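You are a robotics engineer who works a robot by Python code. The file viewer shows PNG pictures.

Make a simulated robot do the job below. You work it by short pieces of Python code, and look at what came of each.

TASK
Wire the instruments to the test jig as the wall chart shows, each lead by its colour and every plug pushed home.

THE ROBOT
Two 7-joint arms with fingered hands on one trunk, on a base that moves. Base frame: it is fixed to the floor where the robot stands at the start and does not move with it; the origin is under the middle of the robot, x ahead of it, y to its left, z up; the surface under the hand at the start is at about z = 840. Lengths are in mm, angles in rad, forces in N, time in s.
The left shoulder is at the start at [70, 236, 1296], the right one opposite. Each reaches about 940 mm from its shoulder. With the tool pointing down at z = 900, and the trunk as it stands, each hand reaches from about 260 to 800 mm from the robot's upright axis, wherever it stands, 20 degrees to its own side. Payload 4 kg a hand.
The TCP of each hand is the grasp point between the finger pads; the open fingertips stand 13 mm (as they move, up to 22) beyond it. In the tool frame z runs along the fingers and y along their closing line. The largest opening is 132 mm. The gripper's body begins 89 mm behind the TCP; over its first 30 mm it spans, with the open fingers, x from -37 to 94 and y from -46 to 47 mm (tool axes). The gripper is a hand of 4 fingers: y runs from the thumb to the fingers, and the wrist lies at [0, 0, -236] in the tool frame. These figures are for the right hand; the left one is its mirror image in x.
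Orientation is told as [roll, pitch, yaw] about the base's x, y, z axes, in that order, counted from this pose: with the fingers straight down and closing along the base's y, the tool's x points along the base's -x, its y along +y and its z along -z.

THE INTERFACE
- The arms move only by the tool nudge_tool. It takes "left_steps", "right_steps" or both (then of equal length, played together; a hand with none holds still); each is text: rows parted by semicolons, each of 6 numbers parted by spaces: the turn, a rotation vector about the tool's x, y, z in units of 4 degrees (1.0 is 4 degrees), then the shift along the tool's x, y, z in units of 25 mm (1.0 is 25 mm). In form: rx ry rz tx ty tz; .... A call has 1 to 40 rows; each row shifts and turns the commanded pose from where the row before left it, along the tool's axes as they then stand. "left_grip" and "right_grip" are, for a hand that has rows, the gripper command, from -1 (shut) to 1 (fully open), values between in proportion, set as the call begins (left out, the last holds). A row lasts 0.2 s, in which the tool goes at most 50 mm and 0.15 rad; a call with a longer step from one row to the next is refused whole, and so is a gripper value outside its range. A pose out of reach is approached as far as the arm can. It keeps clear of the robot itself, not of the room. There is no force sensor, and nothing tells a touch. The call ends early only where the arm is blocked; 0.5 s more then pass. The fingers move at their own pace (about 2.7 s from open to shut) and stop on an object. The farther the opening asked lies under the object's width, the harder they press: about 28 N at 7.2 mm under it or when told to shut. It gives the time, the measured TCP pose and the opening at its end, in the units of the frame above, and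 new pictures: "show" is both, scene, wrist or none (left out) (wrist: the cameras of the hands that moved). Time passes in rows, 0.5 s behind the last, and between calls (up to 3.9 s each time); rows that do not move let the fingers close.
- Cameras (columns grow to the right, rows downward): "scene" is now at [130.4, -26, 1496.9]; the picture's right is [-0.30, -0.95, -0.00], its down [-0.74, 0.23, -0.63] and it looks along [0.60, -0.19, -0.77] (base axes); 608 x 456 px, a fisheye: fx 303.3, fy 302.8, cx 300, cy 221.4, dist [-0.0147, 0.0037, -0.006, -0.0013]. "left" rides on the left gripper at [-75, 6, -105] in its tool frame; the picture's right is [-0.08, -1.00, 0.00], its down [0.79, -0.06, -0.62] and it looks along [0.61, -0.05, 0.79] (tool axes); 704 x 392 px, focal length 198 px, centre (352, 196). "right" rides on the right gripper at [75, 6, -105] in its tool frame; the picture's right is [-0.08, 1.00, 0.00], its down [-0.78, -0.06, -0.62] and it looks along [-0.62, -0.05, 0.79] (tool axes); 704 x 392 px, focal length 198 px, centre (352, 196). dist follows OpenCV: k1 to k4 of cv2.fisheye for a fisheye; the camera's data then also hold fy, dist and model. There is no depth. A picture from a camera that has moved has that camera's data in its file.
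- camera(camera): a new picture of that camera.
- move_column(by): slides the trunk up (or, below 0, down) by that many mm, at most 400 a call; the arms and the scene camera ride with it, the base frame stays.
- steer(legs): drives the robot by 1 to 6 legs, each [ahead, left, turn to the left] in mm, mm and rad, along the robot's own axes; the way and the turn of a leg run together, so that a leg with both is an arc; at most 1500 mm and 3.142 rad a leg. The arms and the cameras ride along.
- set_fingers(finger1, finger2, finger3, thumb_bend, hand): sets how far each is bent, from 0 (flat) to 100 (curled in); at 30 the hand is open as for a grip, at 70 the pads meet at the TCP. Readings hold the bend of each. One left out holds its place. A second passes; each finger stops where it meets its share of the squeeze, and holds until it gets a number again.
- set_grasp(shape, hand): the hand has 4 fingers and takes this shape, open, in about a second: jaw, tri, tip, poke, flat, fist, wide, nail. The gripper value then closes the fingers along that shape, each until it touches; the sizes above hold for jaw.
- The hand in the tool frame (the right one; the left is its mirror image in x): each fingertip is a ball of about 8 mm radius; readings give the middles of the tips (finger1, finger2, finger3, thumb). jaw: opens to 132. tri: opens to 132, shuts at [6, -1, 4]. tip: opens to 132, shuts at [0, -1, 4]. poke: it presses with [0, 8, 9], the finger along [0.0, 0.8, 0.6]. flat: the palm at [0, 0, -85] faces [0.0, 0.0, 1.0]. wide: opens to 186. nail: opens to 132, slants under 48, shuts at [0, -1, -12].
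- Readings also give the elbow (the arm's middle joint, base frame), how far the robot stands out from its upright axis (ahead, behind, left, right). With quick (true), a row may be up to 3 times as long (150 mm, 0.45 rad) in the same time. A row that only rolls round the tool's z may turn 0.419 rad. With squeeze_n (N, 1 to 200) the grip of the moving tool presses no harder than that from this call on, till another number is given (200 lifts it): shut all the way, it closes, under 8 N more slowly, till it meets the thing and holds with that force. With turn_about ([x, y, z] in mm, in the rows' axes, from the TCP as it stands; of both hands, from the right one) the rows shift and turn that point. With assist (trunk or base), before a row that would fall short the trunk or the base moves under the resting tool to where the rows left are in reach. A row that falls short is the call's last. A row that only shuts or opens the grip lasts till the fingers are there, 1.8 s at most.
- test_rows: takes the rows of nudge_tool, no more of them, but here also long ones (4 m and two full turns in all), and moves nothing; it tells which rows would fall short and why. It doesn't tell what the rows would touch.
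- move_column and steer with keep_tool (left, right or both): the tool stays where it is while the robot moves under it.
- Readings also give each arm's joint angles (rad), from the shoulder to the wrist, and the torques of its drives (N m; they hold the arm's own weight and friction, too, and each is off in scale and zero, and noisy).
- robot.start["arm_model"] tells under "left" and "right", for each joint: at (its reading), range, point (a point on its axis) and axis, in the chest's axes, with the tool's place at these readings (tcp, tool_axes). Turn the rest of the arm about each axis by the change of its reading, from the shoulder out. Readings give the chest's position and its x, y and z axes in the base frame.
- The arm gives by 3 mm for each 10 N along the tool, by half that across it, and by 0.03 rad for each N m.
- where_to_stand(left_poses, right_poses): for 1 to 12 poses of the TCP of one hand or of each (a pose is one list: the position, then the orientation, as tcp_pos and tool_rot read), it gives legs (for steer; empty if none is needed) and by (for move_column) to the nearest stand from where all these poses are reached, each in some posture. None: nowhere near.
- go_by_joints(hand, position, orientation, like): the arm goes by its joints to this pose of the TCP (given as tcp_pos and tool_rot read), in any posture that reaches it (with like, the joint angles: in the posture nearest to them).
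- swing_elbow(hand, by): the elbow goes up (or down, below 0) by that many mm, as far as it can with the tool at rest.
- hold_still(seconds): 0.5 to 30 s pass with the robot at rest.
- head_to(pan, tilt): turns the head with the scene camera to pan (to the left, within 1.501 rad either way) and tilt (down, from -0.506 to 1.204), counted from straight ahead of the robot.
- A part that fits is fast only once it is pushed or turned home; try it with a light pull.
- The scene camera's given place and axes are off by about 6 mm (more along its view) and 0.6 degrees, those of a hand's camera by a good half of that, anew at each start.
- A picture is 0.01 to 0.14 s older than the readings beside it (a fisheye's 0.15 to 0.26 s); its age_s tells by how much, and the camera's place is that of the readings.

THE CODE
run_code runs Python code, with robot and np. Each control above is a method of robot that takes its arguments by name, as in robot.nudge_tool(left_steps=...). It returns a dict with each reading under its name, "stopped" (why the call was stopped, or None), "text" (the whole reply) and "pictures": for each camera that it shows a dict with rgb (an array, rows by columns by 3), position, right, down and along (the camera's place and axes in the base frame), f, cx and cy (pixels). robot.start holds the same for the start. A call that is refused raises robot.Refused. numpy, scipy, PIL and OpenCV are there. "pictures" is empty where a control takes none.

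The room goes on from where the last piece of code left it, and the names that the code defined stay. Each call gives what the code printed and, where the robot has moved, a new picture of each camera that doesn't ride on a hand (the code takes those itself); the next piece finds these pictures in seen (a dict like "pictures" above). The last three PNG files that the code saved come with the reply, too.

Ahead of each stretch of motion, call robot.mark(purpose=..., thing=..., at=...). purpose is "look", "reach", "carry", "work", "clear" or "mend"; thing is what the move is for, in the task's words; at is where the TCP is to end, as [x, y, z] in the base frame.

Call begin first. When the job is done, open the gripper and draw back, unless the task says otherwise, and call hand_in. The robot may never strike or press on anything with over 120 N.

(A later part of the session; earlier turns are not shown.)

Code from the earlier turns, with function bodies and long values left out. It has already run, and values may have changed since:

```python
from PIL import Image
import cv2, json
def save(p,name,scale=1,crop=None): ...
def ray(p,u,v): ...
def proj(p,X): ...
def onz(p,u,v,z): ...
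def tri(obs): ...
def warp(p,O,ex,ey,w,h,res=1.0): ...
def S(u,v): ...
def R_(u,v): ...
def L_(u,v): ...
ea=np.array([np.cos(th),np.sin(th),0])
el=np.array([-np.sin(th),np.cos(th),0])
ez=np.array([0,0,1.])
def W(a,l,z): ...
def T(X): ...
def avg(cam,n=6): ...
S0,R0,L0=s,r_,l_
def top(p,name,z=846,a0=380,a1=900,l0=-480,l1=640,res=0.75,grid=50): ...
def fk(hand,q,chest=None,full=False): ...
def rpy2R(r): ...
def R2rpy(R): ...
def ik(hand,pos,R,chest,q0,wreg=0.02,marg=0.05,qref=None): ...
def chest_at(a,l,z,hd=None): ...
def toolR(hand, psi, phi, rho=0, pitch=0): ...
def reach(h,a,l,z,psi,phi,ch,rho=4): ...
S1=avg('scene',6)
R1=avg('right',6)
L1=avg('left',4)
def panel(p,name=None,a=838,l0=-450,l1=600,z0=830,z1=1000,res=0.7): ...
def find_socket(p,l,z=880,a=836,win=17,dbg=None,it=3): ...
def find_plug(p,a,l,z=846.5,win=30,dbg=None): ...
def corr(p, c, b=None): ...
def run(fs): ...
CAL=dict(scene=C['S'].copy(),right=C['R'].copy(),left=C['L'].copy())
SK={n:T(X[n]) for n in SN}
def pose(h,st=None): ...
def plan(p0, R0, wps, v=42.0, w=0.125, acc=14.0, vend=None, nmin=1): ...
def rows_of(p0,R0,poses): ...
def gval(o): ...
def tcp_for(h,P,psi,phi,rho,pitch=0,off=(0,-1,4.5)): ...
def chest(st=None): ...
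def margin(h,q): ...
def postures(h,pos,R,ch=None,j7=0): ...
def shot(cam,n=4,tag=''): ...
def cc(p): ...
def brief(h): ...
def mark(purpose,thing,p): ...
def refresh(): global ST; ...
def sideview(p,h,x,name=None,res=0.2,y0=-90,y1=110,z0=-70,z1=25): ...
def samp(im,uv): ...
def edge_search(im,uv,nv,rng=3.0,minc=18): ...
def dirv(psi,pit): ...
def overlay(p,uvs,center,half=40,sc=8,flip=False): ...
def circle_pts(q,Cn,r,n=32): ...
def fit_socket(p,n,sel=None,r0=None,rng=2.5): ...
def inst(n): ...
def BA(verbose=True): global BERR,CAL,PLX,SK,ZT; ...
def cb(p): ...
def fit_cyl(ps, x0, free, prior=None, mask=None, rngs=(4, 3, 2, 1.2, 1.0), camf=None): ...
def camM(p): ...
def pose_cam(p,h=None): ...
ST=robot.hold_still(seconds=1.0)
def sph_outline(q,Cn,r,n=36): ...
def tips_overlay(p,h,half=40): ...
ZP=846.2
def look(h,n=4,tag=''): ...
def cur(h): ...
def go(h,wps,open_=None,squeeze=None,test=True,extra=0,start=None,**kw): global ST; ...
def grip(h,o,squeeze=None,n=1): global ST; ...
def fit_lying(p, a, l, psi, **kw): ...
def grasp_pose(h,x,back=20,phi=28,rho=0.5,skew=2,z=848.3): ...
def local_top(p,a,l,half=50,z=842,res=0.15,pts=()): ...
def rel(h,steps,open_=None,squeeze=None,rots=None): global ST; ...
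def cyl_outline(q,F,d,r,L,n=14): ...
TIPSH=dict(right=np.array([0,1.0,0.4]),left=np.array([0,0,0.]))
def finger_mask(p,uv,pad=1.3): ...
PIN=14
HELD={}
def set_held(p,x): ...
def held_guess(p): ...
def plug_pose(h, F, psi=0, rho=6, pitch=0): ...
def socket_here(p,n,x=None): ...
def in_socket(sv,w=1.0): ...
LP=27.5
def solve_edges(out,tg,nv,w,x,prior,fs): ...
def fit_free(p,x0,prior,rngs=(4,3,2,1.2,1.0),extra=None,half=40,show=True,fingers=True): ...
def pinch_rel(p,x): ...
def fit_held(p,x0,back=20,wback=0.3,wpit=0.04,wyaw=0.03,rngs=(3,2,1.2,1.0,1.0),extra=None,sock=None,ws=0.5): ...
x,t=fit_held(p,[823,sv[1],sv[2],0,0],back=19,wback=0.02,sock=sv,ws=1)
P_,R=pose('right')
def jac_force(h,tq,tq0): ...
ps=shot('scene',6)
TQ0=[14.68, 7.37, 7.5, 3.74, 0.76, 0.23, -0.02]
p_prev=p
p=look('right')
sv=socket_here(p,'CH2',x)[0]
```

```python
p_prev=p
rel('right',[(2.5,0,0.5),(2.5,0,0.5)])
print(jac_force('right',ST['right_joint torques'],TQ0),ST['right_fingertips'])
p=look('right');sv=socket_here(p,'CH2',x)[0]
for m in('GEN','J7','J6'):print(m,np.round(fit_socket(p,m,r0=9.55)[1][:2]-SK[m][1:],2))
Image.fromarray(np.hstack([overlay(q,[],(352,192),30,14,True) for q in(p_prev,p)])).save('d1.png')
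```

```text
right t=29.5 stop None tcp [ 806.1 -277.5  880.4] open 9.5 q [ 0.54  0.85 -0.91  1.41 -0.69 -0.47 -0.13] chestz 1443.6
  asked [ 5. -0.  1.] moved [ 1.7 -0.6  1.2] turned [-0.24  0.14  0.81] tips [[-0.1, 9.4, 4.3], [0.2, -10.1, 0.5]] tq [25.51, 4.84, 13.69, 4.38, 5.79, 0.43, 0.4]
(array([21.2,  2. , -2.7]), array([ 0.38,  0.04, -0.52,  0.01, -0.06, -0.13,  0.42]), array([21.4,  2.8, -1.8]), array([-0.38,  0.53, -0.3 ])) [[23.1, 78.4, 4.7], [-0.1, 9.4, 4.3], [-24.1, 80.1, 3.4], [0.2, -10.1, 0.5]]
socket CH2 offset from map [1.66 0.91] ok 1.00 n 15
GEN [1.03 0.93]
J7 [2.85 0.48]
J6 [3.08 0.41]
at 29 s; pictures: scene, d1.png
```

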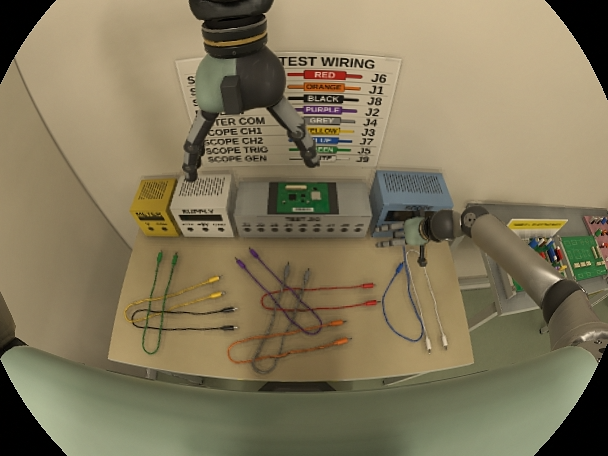

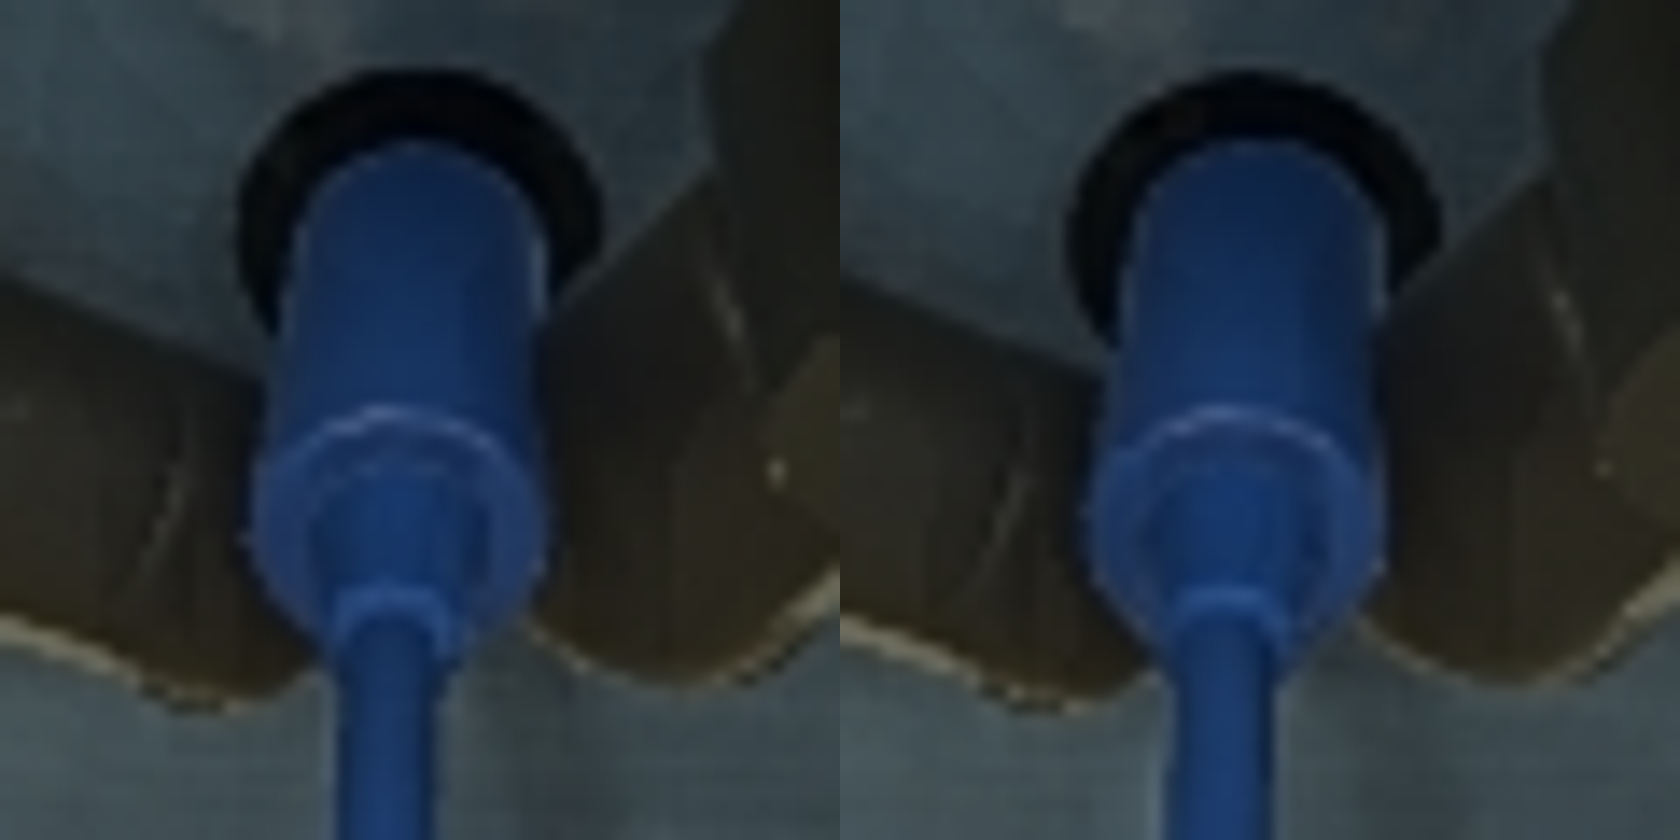

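```python
p_prev=p
rel('right',[(-6,0,0),(-6,0,0),(-4,0,0)])
print(jac_force('right',ST['right_joint torques'],TQ0),ST['right_fingertips'])
p=look('right');sv=socket_here(p,'CH2',x)[0]
for m in('GEN','J7','J6'):print(m,np.round(fit_socket(p,m,r0=9.55)[1][:2]-SK[m][1:],2))
Image.fromarray(np.hstack([overlay(q,[],(352,192),30,14,True) for q in(p_prev,p)])).save('d1.png')
```

```text
right t=30.4 stop None tcp [ 804.8 -278.2  884.9] open 8.9 q [ 0.52  0.87 -0.9   1.46 -0.67 -0.49 -0.11] chestz 1443.7
  asked [-16.   0.   0.] moved [-1.3  0.2  2.4] turned [ 0.16 -0.72 -0.64] tips [[-0.1, 9.4, 4.3], [0.1, -11.1, 1.9]] tq [13.91, 8.06, 7.55, 4.87, 0.39, 0.62, 0.24]
(array([-5.4, -0.1,  4.9]), array([-0.33,  0.08,  0.26,  0.08,  0.36,  0.23,  0.26]), array([-7.1, -0.5,  4.7]), array([ 0.47, -0.76, -0.2 ])) [[23.1, 78.4, 4.7], [-0.1, 9.4, 4.3], [-22.6, 78.8, 3.3], [0.1, -11.1, 1.9]]
socket CH2 offset from map [0.99 1.39] ok 1.00 n 15
GEN [0.75 1.36]
J7 [2.37 1.23]
J6 [2.75 1.21]
at 30 s; pictures: scene, d1.png
```

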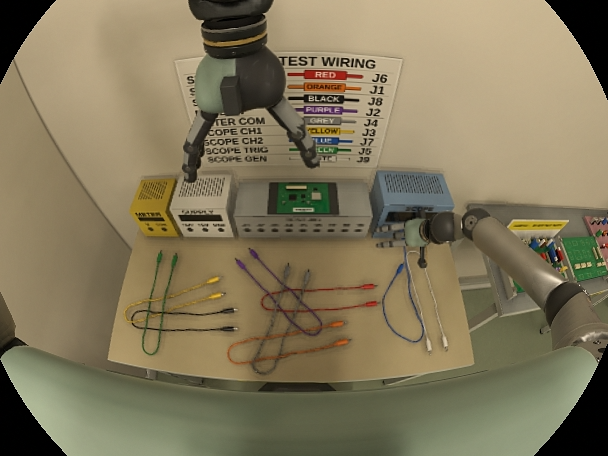

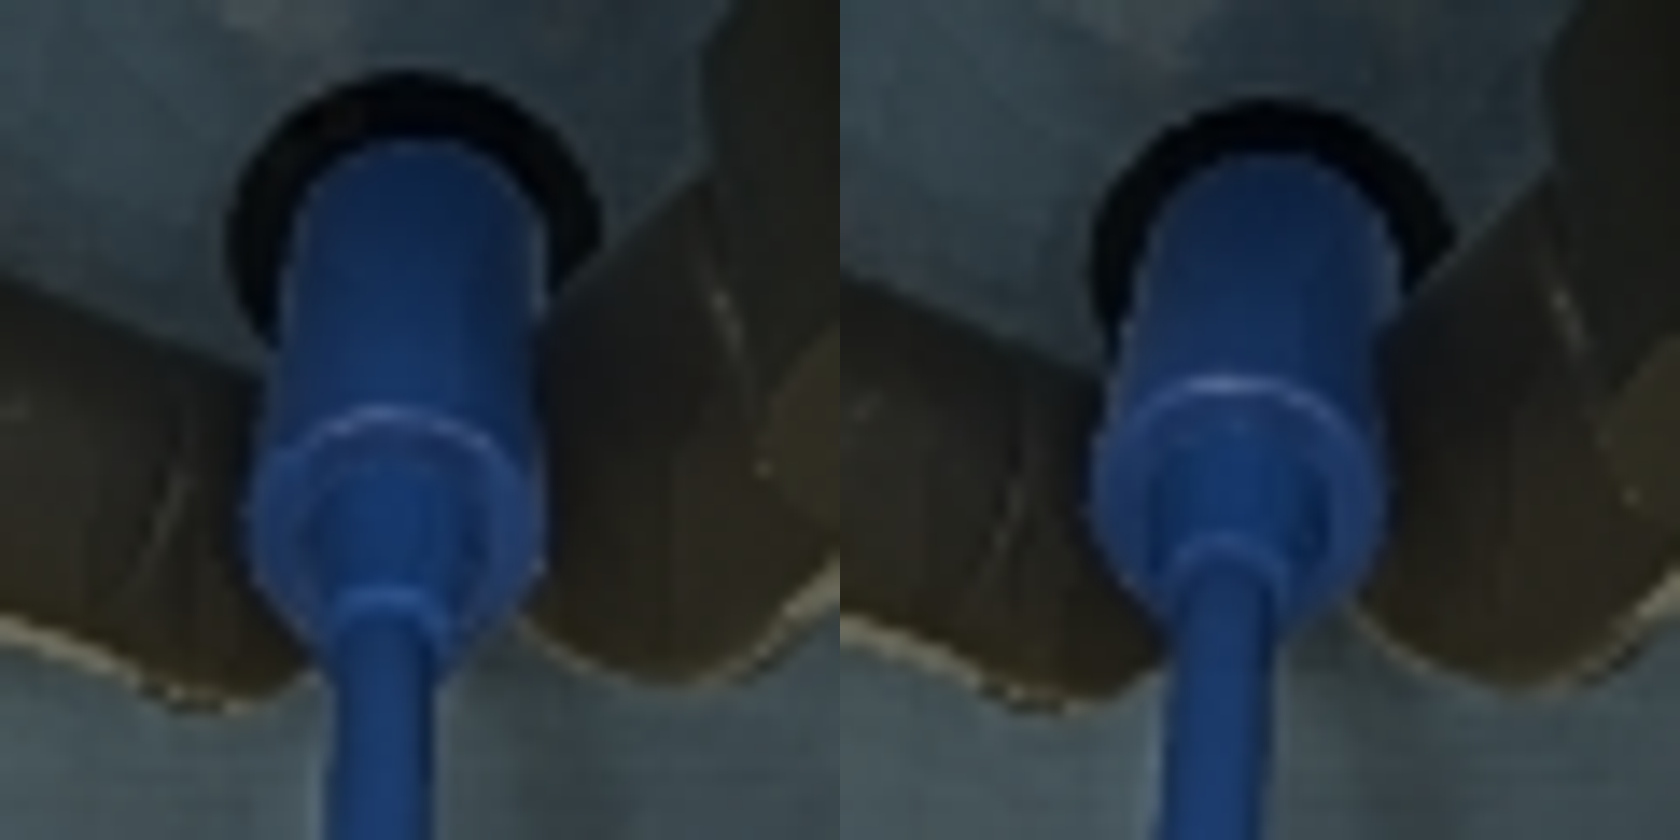

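```python
def region(p,a0,a1,l0,l1,res=0.4,z=842): return warp(corr(p,CAL[p['cam']]),W(a1,l1,z),-el,-ea,l1-l0,a1-a0,res)
Image.fromarray(np.hstack([region(p,400,740,-60,250,0.5) for p in(L1,R1,S1)])).save('d1.png')
Image.fromarray(np.hstack([region(p,420,700,330,590,0.45) for p in(L1,R0,S1)])).save('d2.png')
```

```text
at 30 s; pictures: d1.png, d2.png
```

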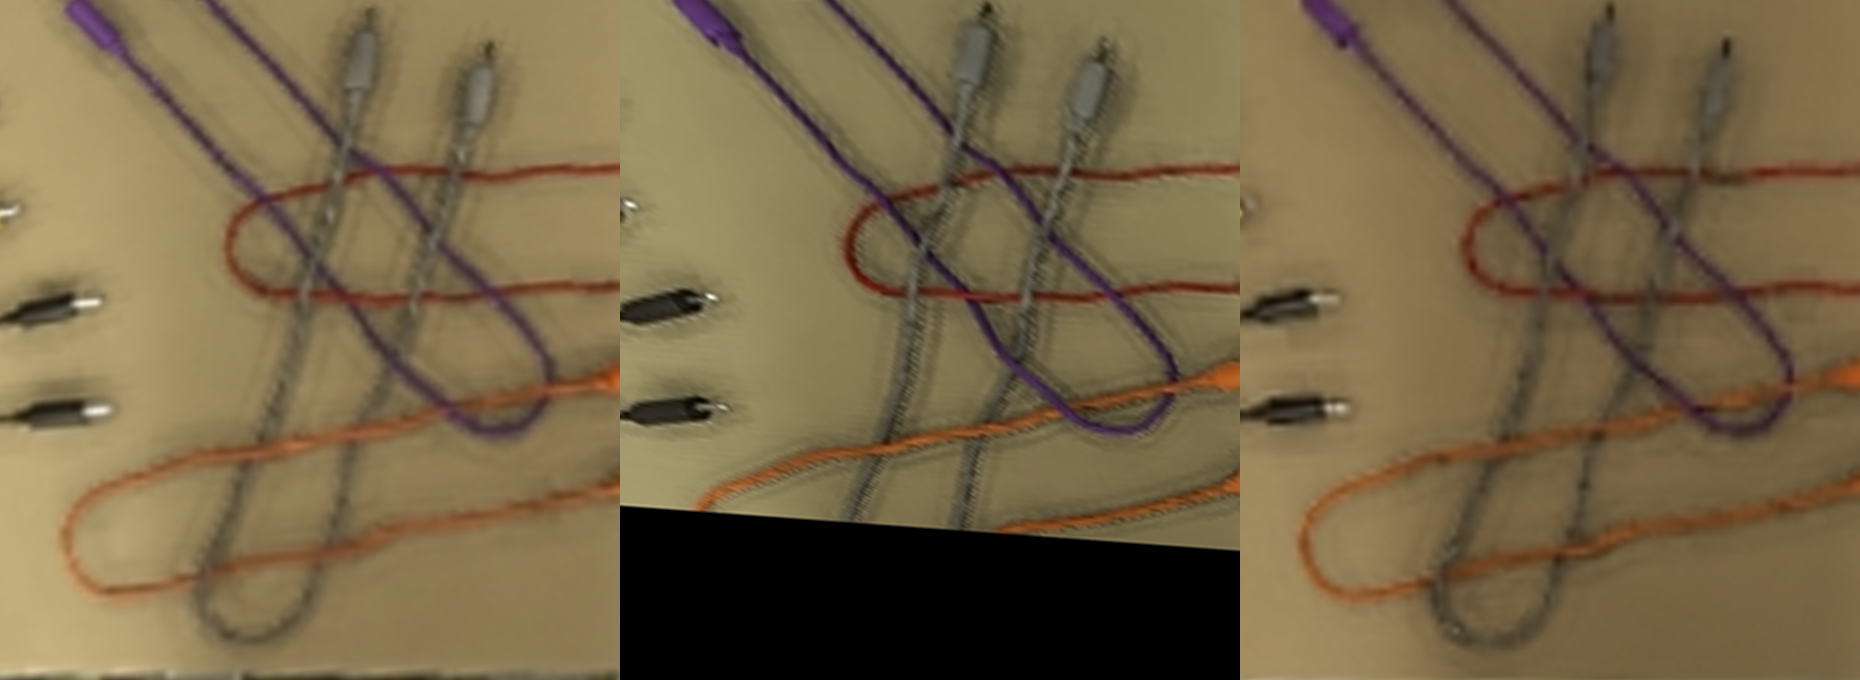

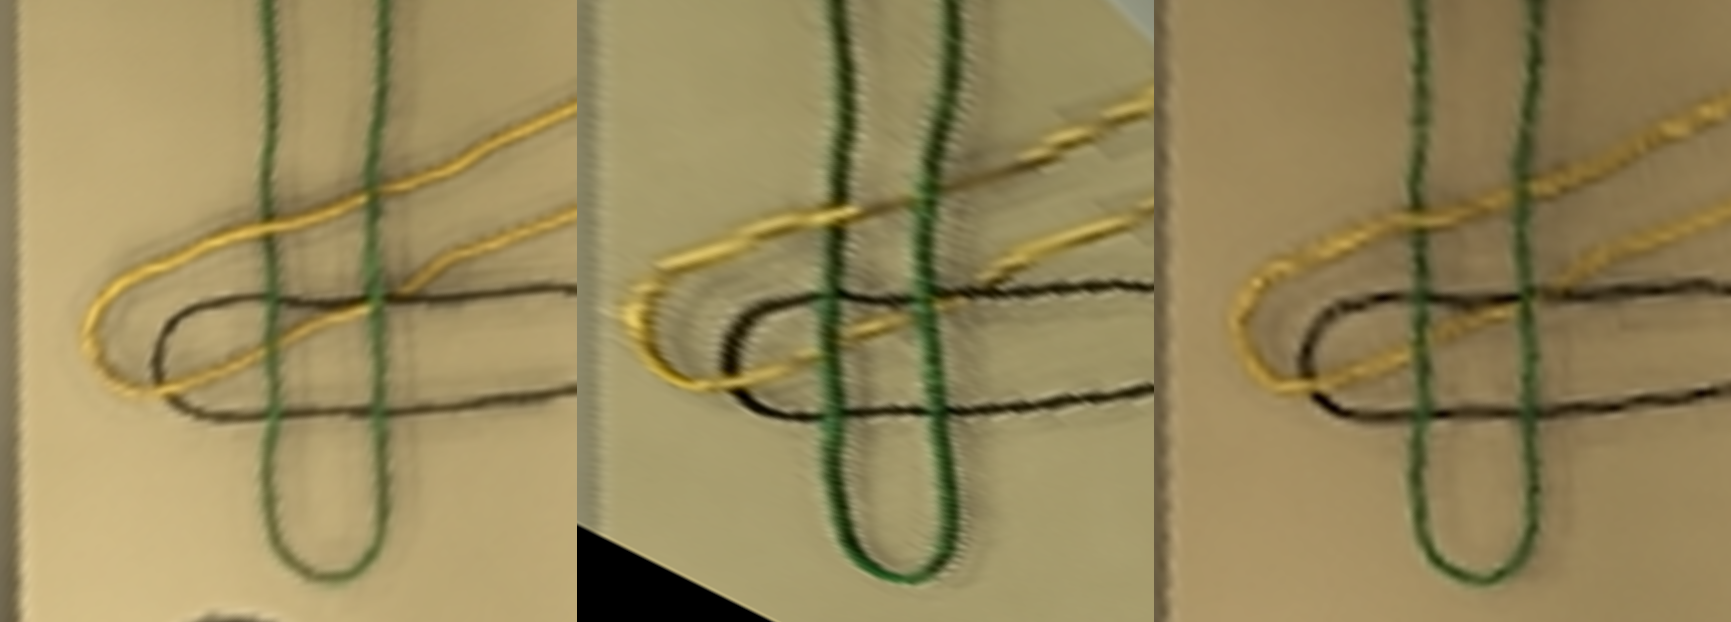

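```python
P_,R=cur('right')
mark('clear','blue lead, plug in SCOPE CH2',P_+W(-8,0,30))
rel('right',[(2,0,-1),(0,0,0),(0,0,0)],open_=21)
def hover_pose(h,a,l,psi,phi=12,skew=6,rho=0.5,dz=40,back=20):
    F=T(W(a,l,ZP)+LP/2*dirv(psi,0));G=grasp_pose(h,[*F,psi],back,phi,rho,skew);return (G[0]+dz*ez,G[1])
H=hover_pose('right',PLX['rd1'][0],PLX['rd1'][1],-88)
P_,R=cur('right')
mid=tcp_for('right',(735,-235,935),-25,20,3)
mark('reach','red lead, plug for J6',H[0])
go('right',[(P_+W(-8,0,26),R),mid,H],v=40,w=0.14)
p=look('right');save(p,'r0.png',2)
XL,t=fit_lying(p,PLX['rd1'][0],PLX['rd1'][1],-88);Image.fromarray(np.hstack([cv2.resize(t,(960,960)),tips_overlay(p,'right')])).save('d1.png')
```

```text
right t=31.5 stop None tcp [ 803.1 -277.2  884.2] open 20.2 q [ 0.52  0.87 -0.9   1.46 -0.67 -0.49 -0.1 ] chestz 1444.0
  asked [ 2.  0. -1.] moved [-2.6 -0.5 -0.2] turned [ 0.21  0.02 -0.56] tips [[0.3, 15.6, 3.0], [0.0, -16.3, 2.6]] tq [14.05, 8.28, 7.44, 3.64, 0.76, 0.06, 0.01]
right t=34.9 stop None tcp [ 659.2 -149.8  892.9] open 20.4 q [ 1.12  0.51 -1.71  1.6  -1.39 -0.54  2.56] chestz 1444.4
  rows 14 err [-1.4  1.5 -1.4] [-0.0014 -0.0041  0.0025] tips [[-0.2, 18.2, 5.9], [-0.6, -20.5, 2.6]]
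lying [ 659.07 -174.68  846.2   -88.28] res 0.10
at 35 s; pictures: scene, r0.png, d1.png
```

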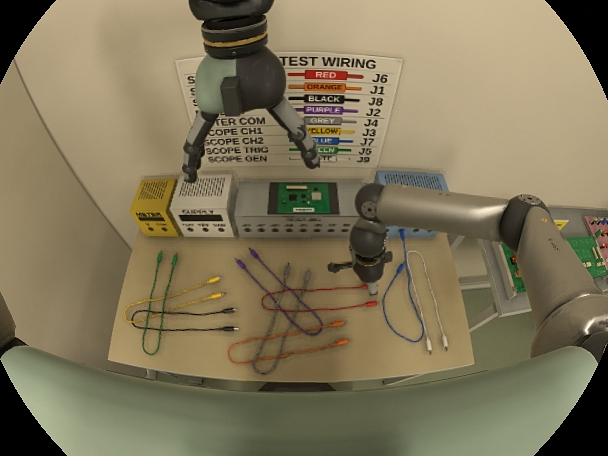

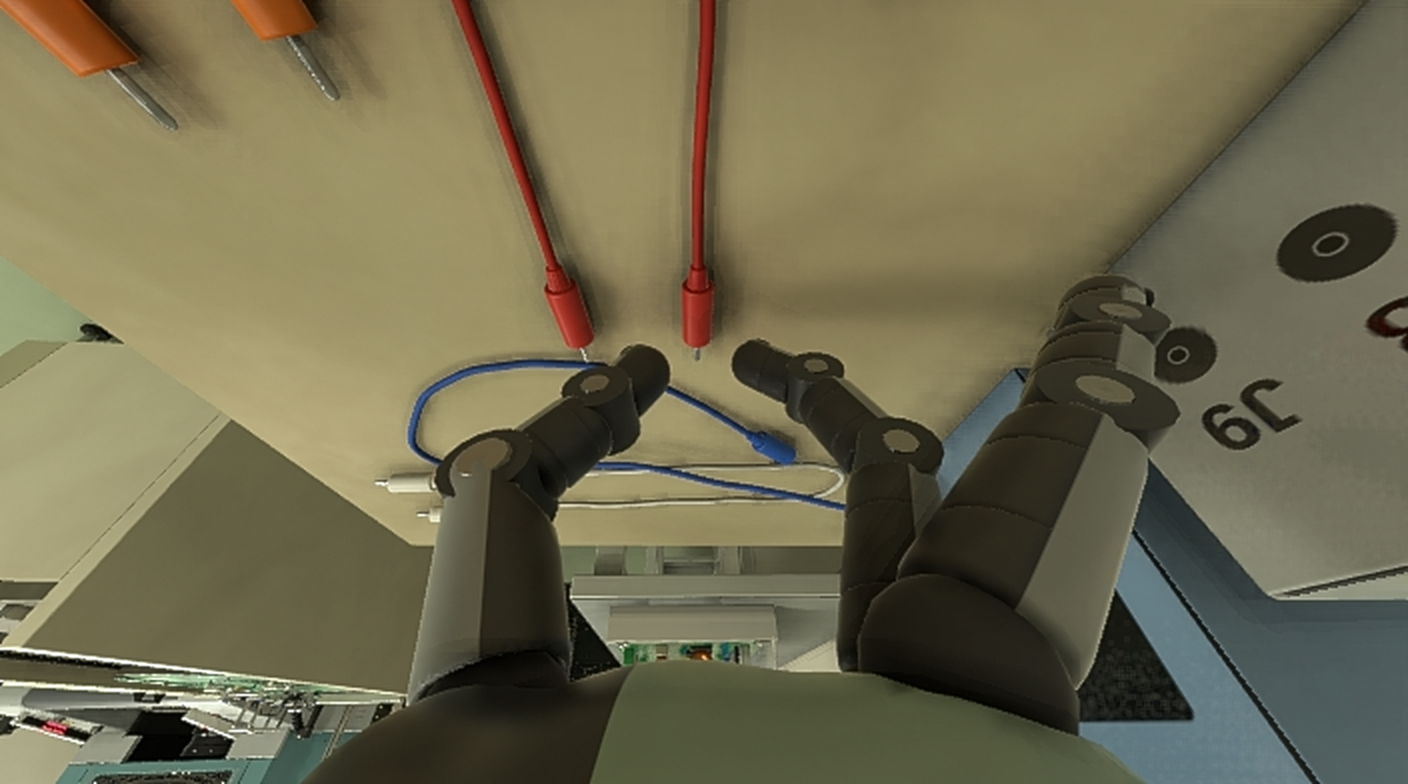

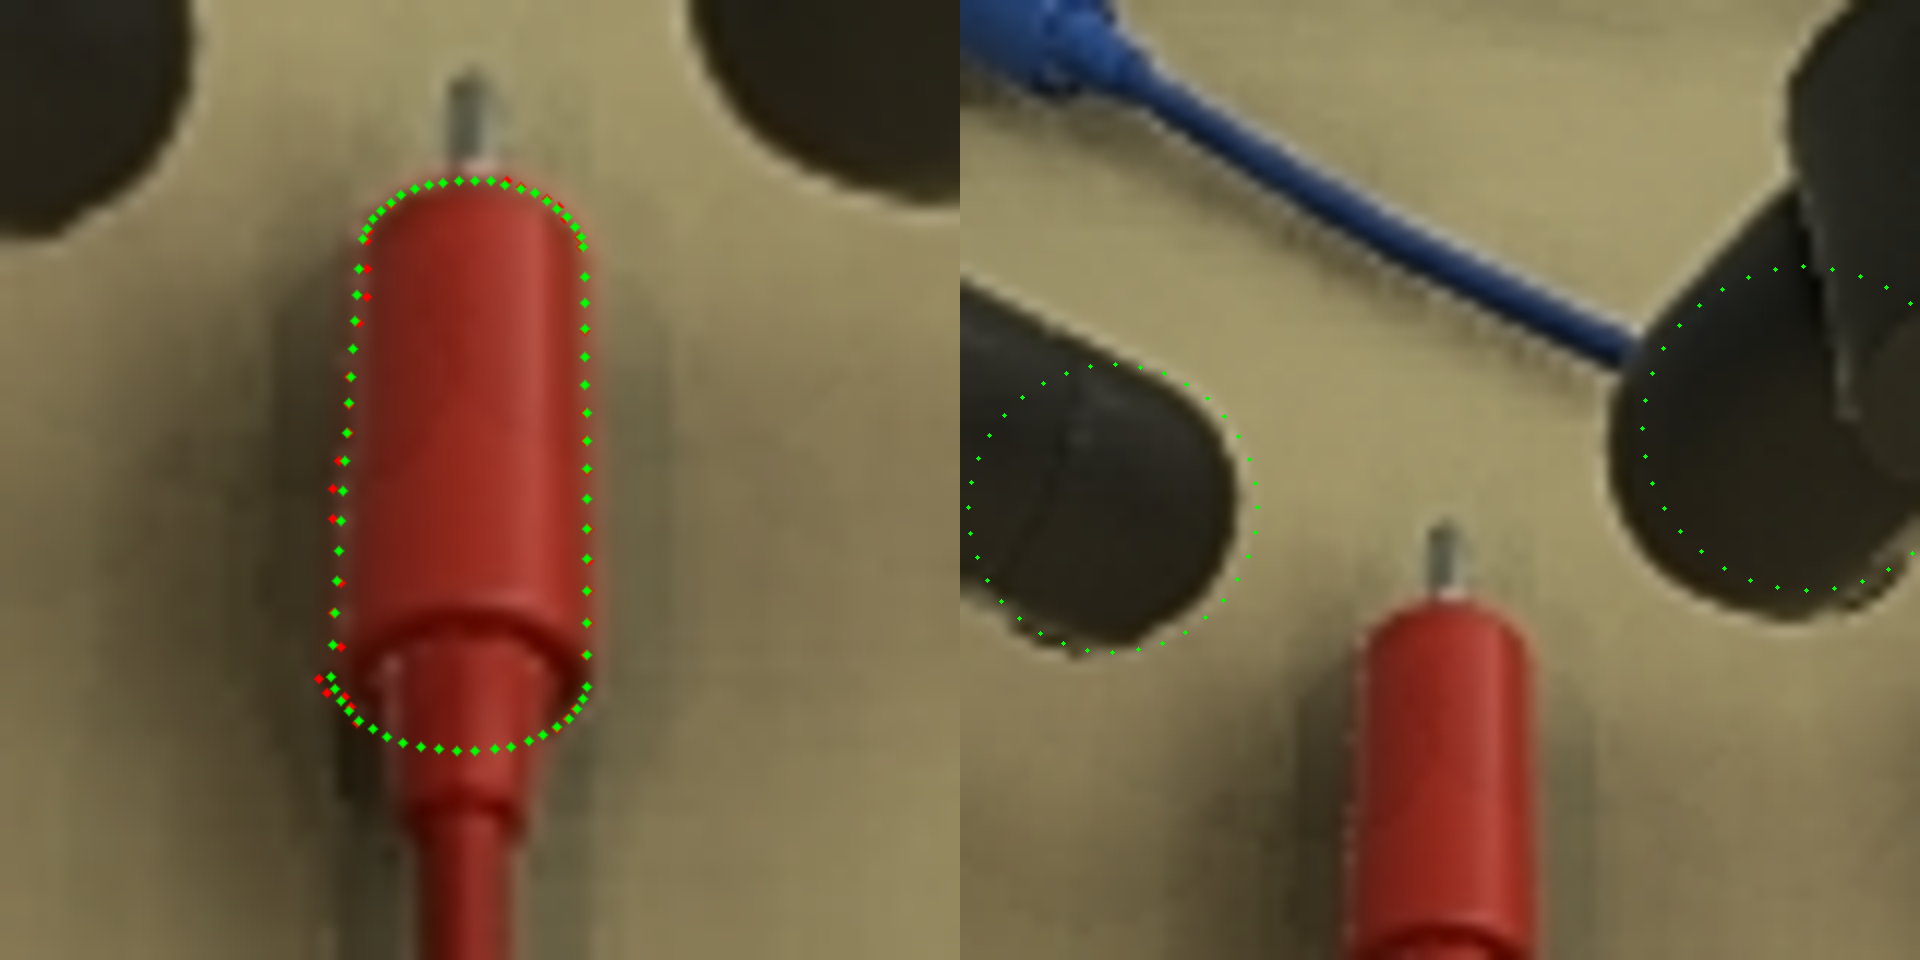

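```python
G=grasp_pose('right',XL,back=20,phi=12,rho=0.5,skew=6,z=846.3)
TQ0=ST['right_joint torques']
mark('reach','red lead, plug for J6',G[0])
go('right',[(G[0]+12*ez,G[1]),G],v=16,acc=7)
print(jac_force('right',ST['right_joint torques'],TQ0))
p1=look('right');x,t1=fit_free(p1,XL,lambda y:np.array([(y[2]-ZP)*.3,y[4]*1.0]),half=30);print(pinch_rel(p1,x))
grip('right',0,squeeze=10);print(jac_force('right',ST['right_joint torques'],TQ0))
p=look('right');x,t=fit_free(p,x,lambda y:np.array([(y[2]-ZP)*.3,y[4]*1.0]),half=30);print(pinch_rel(p,x))
Image.fromarray(np.hstack([t1,t])).save('d1.png')
```

```text
right t=36.4 stop None tcp [ 658.6 -153.8  854.6] open 20.8 q [ 1.1   0.47 -1.8   1.5  -1.26 -0.52  2.5 ] chestz 1443.5
  rows 5 err [-1.3  1.7  3.7] [-0.0025  0.0015 -0.0018] tips [[-0.2, 18.2, 5.9], [-0.3, -19.0, 3.0]]
(array([  2.5,   1.5, -10. ]), array([ 0.37, -0.72, -0.67, -0.45, -0.47,  0.18,  0.06]), array([  4.8,   4.2, -10.5]), array([-1.56,  0.99, -0.18]))
plug [658.72, -174.39, 845.87, -88.11, 0.03] tip [ 659.2 -188.4  845.9] res 0.25 med 0.13 n 56
[21.17561795 -0.40229456  3.97481711]
right t=37.1 stop None tcp [ 658.1 -152.4  855.4] open 11.9 q [ 1.1   0.47 -1.8   1.5  -1.27 -0.52  2.5 ] chestz 1443.4
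  tips [[22.3, 102.3, -11.9], [0.3, 10.9, 4.8], [-23.1, 103.0, -12.5], [0.2, -17.9, 3.7]] [1.0, 68.0, 1.0, 65.0]
(array([  5.6,   1.7, -11.7]), array([ 0.41, -0.75, -0.78, -0.38, -0.43,  0.09,  0.13]), array([  7.3,   4.4, -12.1]), array([-1.63,  0.76, -0.17]))
plug [658.96, -173.38, 846.11, -80.58, 0.0] tip [ 661.3 -187.2  846.1] res 0.91 med 0.68 n 42
[20.65157245 -3.03593911  3.26394365]
at 37 s; pictures: scene, d1.png
```

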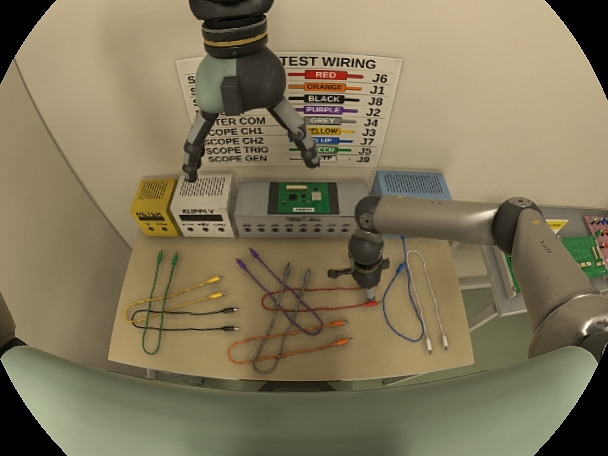

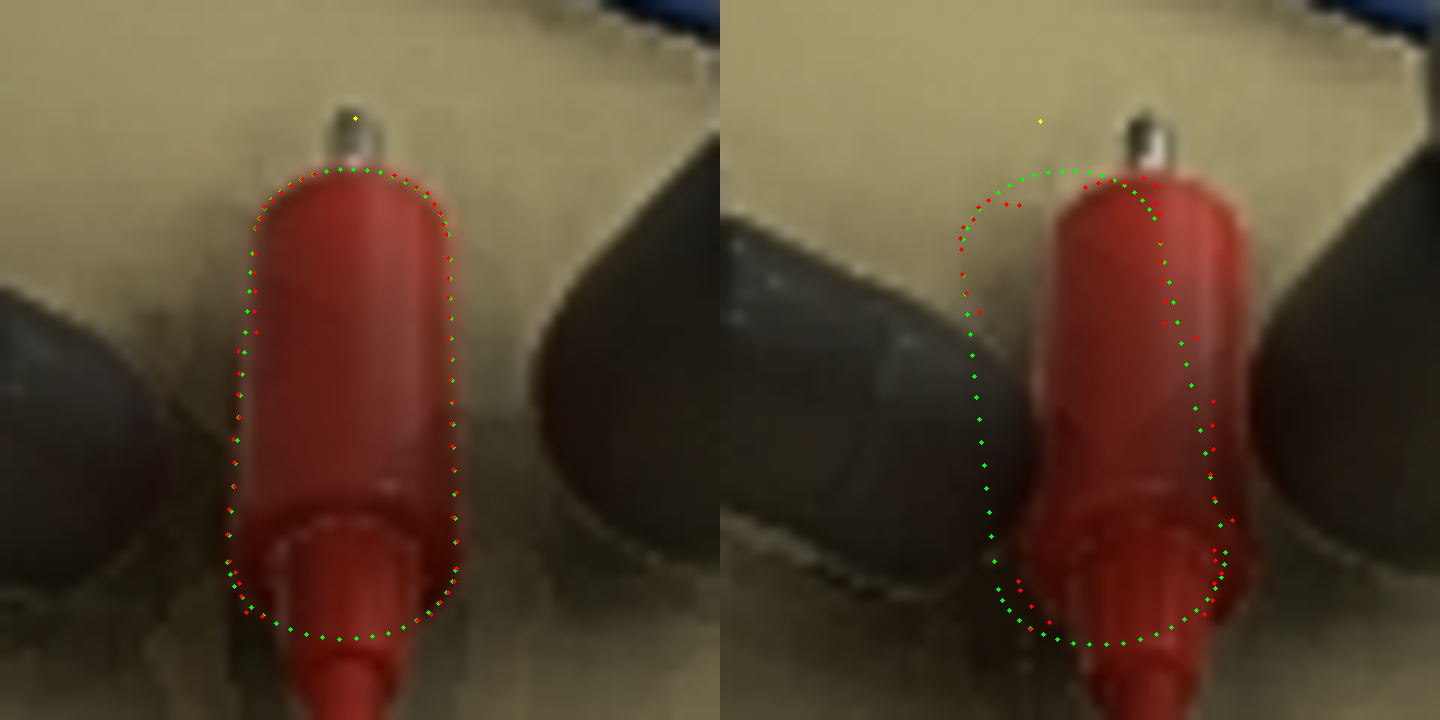

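```python
mark('carry','red lead, plug for J6',cur('right')[0]+22*ez)
rel('right',[(0,0,0),(0,0,0),(0,0,1.5),(0,0,3),(0,0,5),(0,0,8),(0,0,8)],open_=0,squeeze=14)
print(ST['right_fingertips'],ST['right_bend'])
p=look('right');P_,R=pose_cam(p)
def guess_in_pinch(p,psi,back=20,up=4):
    h=p['cam'];P_,R=pose_cam(p);ft=np.array(p['st'][h+'_fingertips']);c=(ft[1]+ft[3])/2+TIPSH[h]+[0,0.5,0]
    return [*T(P_+R@c+back*dirv(psi,0)-up*ez),psi,0]
x,t=fit_held(p,guess_in_pinch(p,-88,21),back=21,wback=0.2,rngs=(4,3,2,1.2,1));Image.fromarray(t).save('d1.png')
```

```text
right t=39.1 stop None tcp [ 658.3 -153.6  877.8] open 6.3 q [ 1.13  0.49 -1.78  1.56 -1.33 -0.52  2.55] chestz 1443.8
  asked [ 0.   0.  25.5] moved [ 3.  -0.4 23.4] turned [ 0.07 -0.43 -0.19] tips [[0.2, 7.8, 4.8], [0.4, -16.1, 4.1]] tq [18.35, -0.32, 6.86, 1.89, -0.62, -0.13, -0.01]
[[22.8, 79.8, 3.3], [0.2, 7.8, 4.8], [-23.5, 80.3, 2.1], [0.4, -16.1, 4.1]] [24.0, 70.0, 24.0, 66.0]
plug [656.46, -175.06, 867.85, -86.91, -0.31] tip [ 657.2 -189.   867.8] res 0.30 med 0.14 n 34
  pinch back, side, up [21.1 -0.3  4.6]
at 39 s; pictures: scene, d1.png
```

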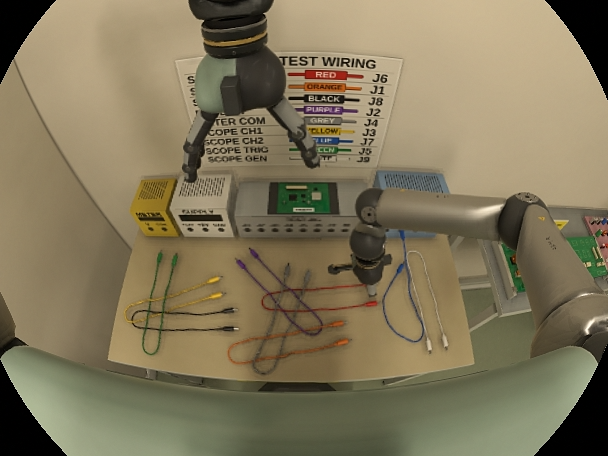

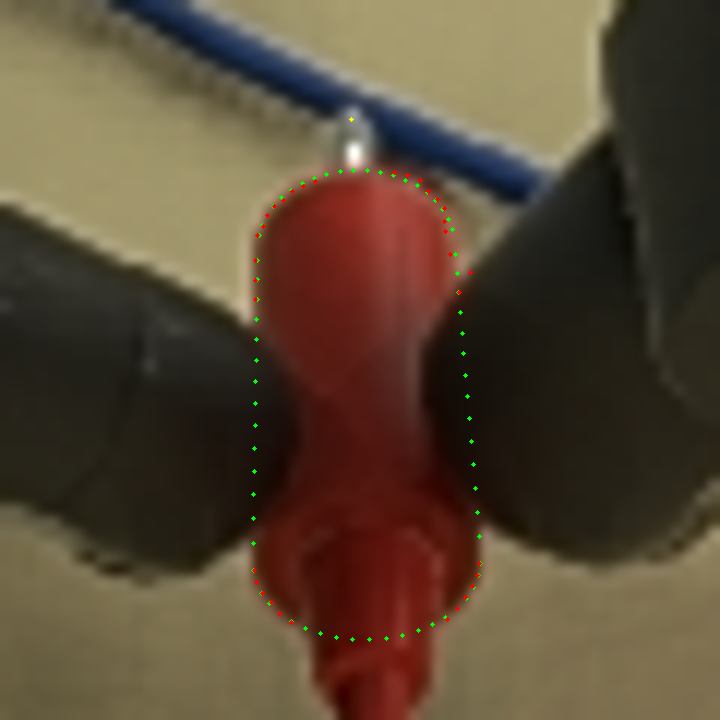

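```python
def hand_pts(h):
    ft=np.array(ST[h+'_fingertips']);m=1 if h=='right' else -1
    pts=[(f,9) for f in ft]+[(np.array([m*x,y,z]),r) for x,y,z,r in[(23,70,-48,11),(-23,70,-48,11),(23,92,-25,10),(-23,92,-25,10),(0,-55,-42,12),(0,48,-42,10),(80,6,-102,16),(-28,30,-92,13),(-28,-30,-100,13),(-42,0,-125,10),(0,0,-180,45),(0,0,-236,55)]]
    if h in HELD: pts.append((HELD[h][0]+PIN*HELD[h][1],0))
    return pts
def check(h,wps,**kw):
    p0,R0=cur(h);ps=plan(p0,R0,wps,**kw);hp=hand_pts(h);ca=1e9;cz=1e9;wi=None
    for k,(p,R) in enumerate(ps):
        for i,(c,r) in enumerate(hp):
            a,l,z=T(p+R@c);top_=955 if -180<l<230 else 1005
            d=(824.3-a if z<top_ else np.hypot(max(824.3-a,0),z-top_))-r
            if d<ca:ca=d;wi=(k,i)
            cz=min(cz,z-r-840)
    print('  clearance panel %.1f'%ca,wi,'of',len(ps),'bench %.1f'%cz);return ca,cz
set_held(p,x)
n='J6';s=SK[n]
Gp=plug_pose('right',(s[0]-19,s[1],s[2]),psi=1.5,rho=9)
wps=[plug_pose('right',(705,-125,893),psi=-50,rho=5),plug_pose('right',(765,-32,890),psi=-6,rho=8),Gp]
check('right',wps)
mark('carry','red lead, plug for J6',Gp[0])
go('right',wps,v=36,w=0.14,acc=10)
p=look('right');x,t=fit_held(p,held_guess(p),back=21);sv,c,tg=socket_here(p,n,x)
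print('tip - socket',np.round(T(W(*x[:3])+PIN*dirv(x[3],x[4]))-sv,2),ST['right_fingertips'])
Image.fromarray(t).save('d1.png');save(p,'r0.png',2)
```

```text
clearance panel 4.9 (14, 16) of 15 bench 23.4
right t=43.2 stop None tcp [784.4 -17.8 893.2] open 5.1 q [ 1.32  0.34 -1.99  1.35 -0.76 -0.22  0.9 ] chestz 1442.7
  rows 15 err [ 1.3 -1.6 -0.1] [-0.0018  0.0027  0.002 ] tips [[0.2, 7.8, 4.8], [0.1, -15.9, 3.0]]
plug [806.89, -18.15, 881.89, 3.39, -1.57] tip [820.9 -17.3 881.5] res 0.37 med 0.11 n 33
  pinch back, side, up [21.6 -0.3  6.8]
socket J6 offset from map [-0.01  0.32] ok 1.00 n 26
tip - socket [-3.56  0.17 -2.98] [[22.9, 78.6, 2.5], [0.2, 7.8, 4.8], [-23.4, 79.4, 3.2], [0.1, -15.9, 3.0]]
at 43 s; pictures: scene, d1.png, r0.png
```

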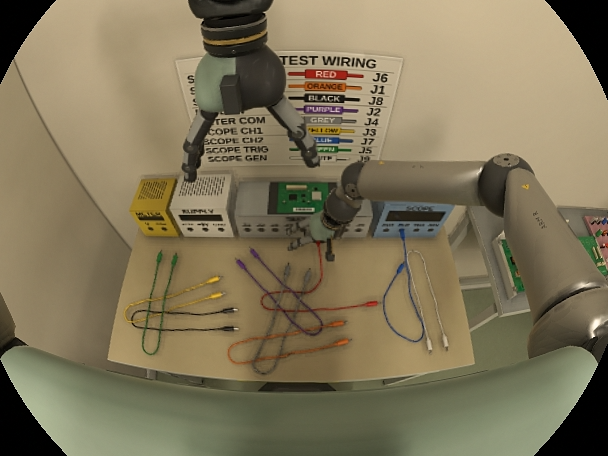

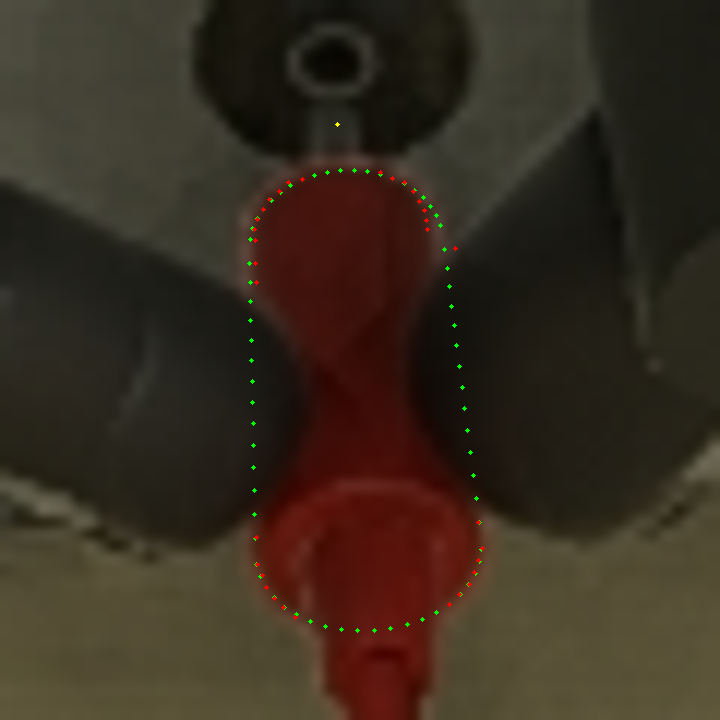

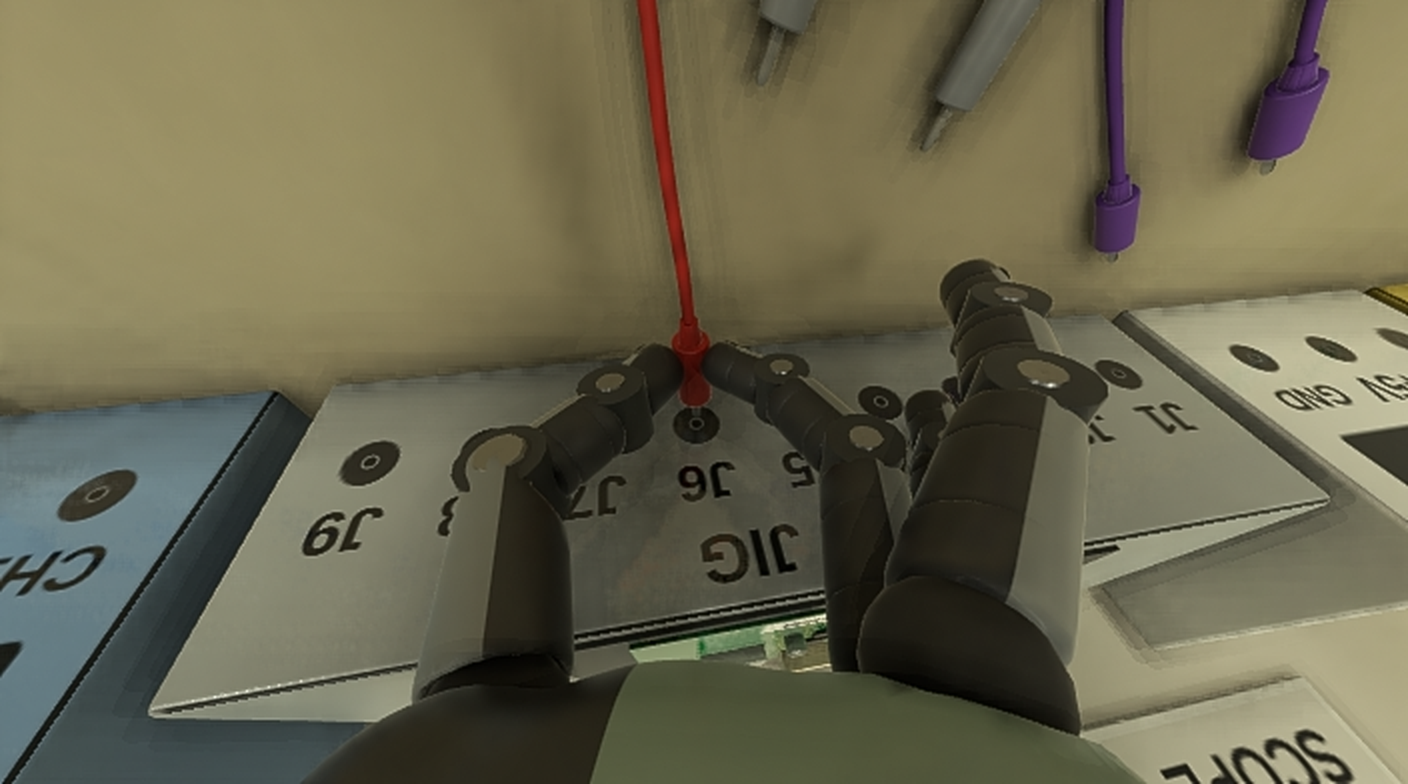

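```python
TQ0=ST['right_joint torques']
mark('work','red lead, plug into J6',cur('right')[0]+W(9,0,3))
rel('right',[(0,-0.2,3.2),(3,0,0),(3,0,0),(3,0,0)],squeeze=8)
print(jac_force('right',ST['right_joint torques'],TQ0),ST['right_fingertips'],ST['right_bend'])
set_held(p,x);p=look('right');sv,c,tg=socket_here(p,n,held_guess(p));x,t=fit_held(p,held_guess(p),back=21.3,sock=sv,ws=0.3)
print('tip - socket',np.round(T(W(*x[:3])+PIN*dirv(x[3],x[4]))-sv,2))
Image.fromarray(t).save('d1.png')
```

```text
right t=44.5 stop None tcp [792.5 -17.2 895.8] open 3.9 q [ 1.32  0.32 -1.99  1.32 -0.77 -0.2   0.89] chestz 1442.7
  asked [ 9.  -0.2  3.2] moved [ 8.9 -0.3  1.7] turned [-0.02  0.12  0.06] tips [[0.7, 4.7, 4.1], [-0.1, -12.1, 2.6]] tq [20.98, -1.54, 7.04, -0.07, 0.43, -0.14, -0.05]
(array([ 0.4,  0.1, -0.6]), array([ 0.07, -0.16, -0.1 , -0.03, -0.15, -0.13,  0.03]), array([ 0.4,  0.6, -0.5]), array([-0.36,  0.01, -0.09])) [[22.8, 95.2, -5.9], [0.7, 4.7, 4.1], [-22.6, 94.7, -5.9], [-0.1, -12.1, 2.6]] [9.0, 72.0, 10.0, 67.0]
socket J6 offset from map [-0.43 -0.54] ok 0.84 n 19
plug [815.82, -18.26, 884.49, 4.42, 0.58] tip [829.8 -17.2 884.6] res 0.64 med 0.41 n 12
  pinch back, side, up [21.7  0.3  7.1]
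tip - socket [5.36 0.73 1.01]
at 44 s; pictures: scene, d1.png
```

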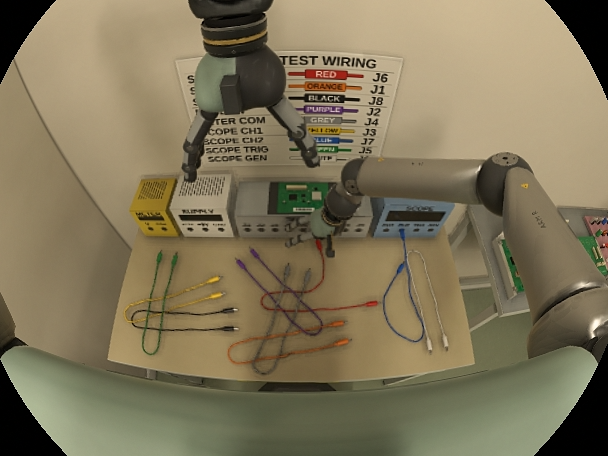

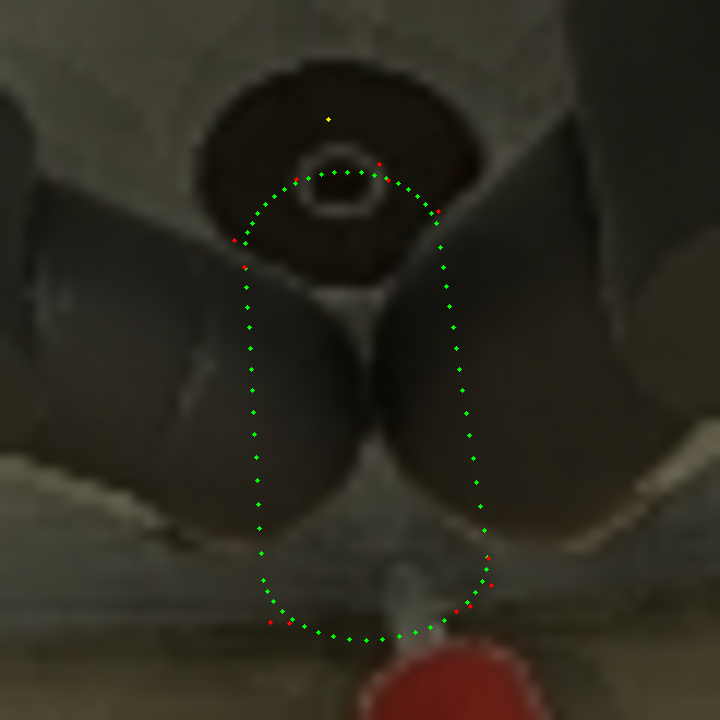

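```python
p=look('right');save(p,'r0.png',2)
Image.fromarray(local_top(p,790,-25,half=60,z=846,res=0.15)).save('d1.png')
```

```text
at 44 s; pictures: r0.png, d1.png
```

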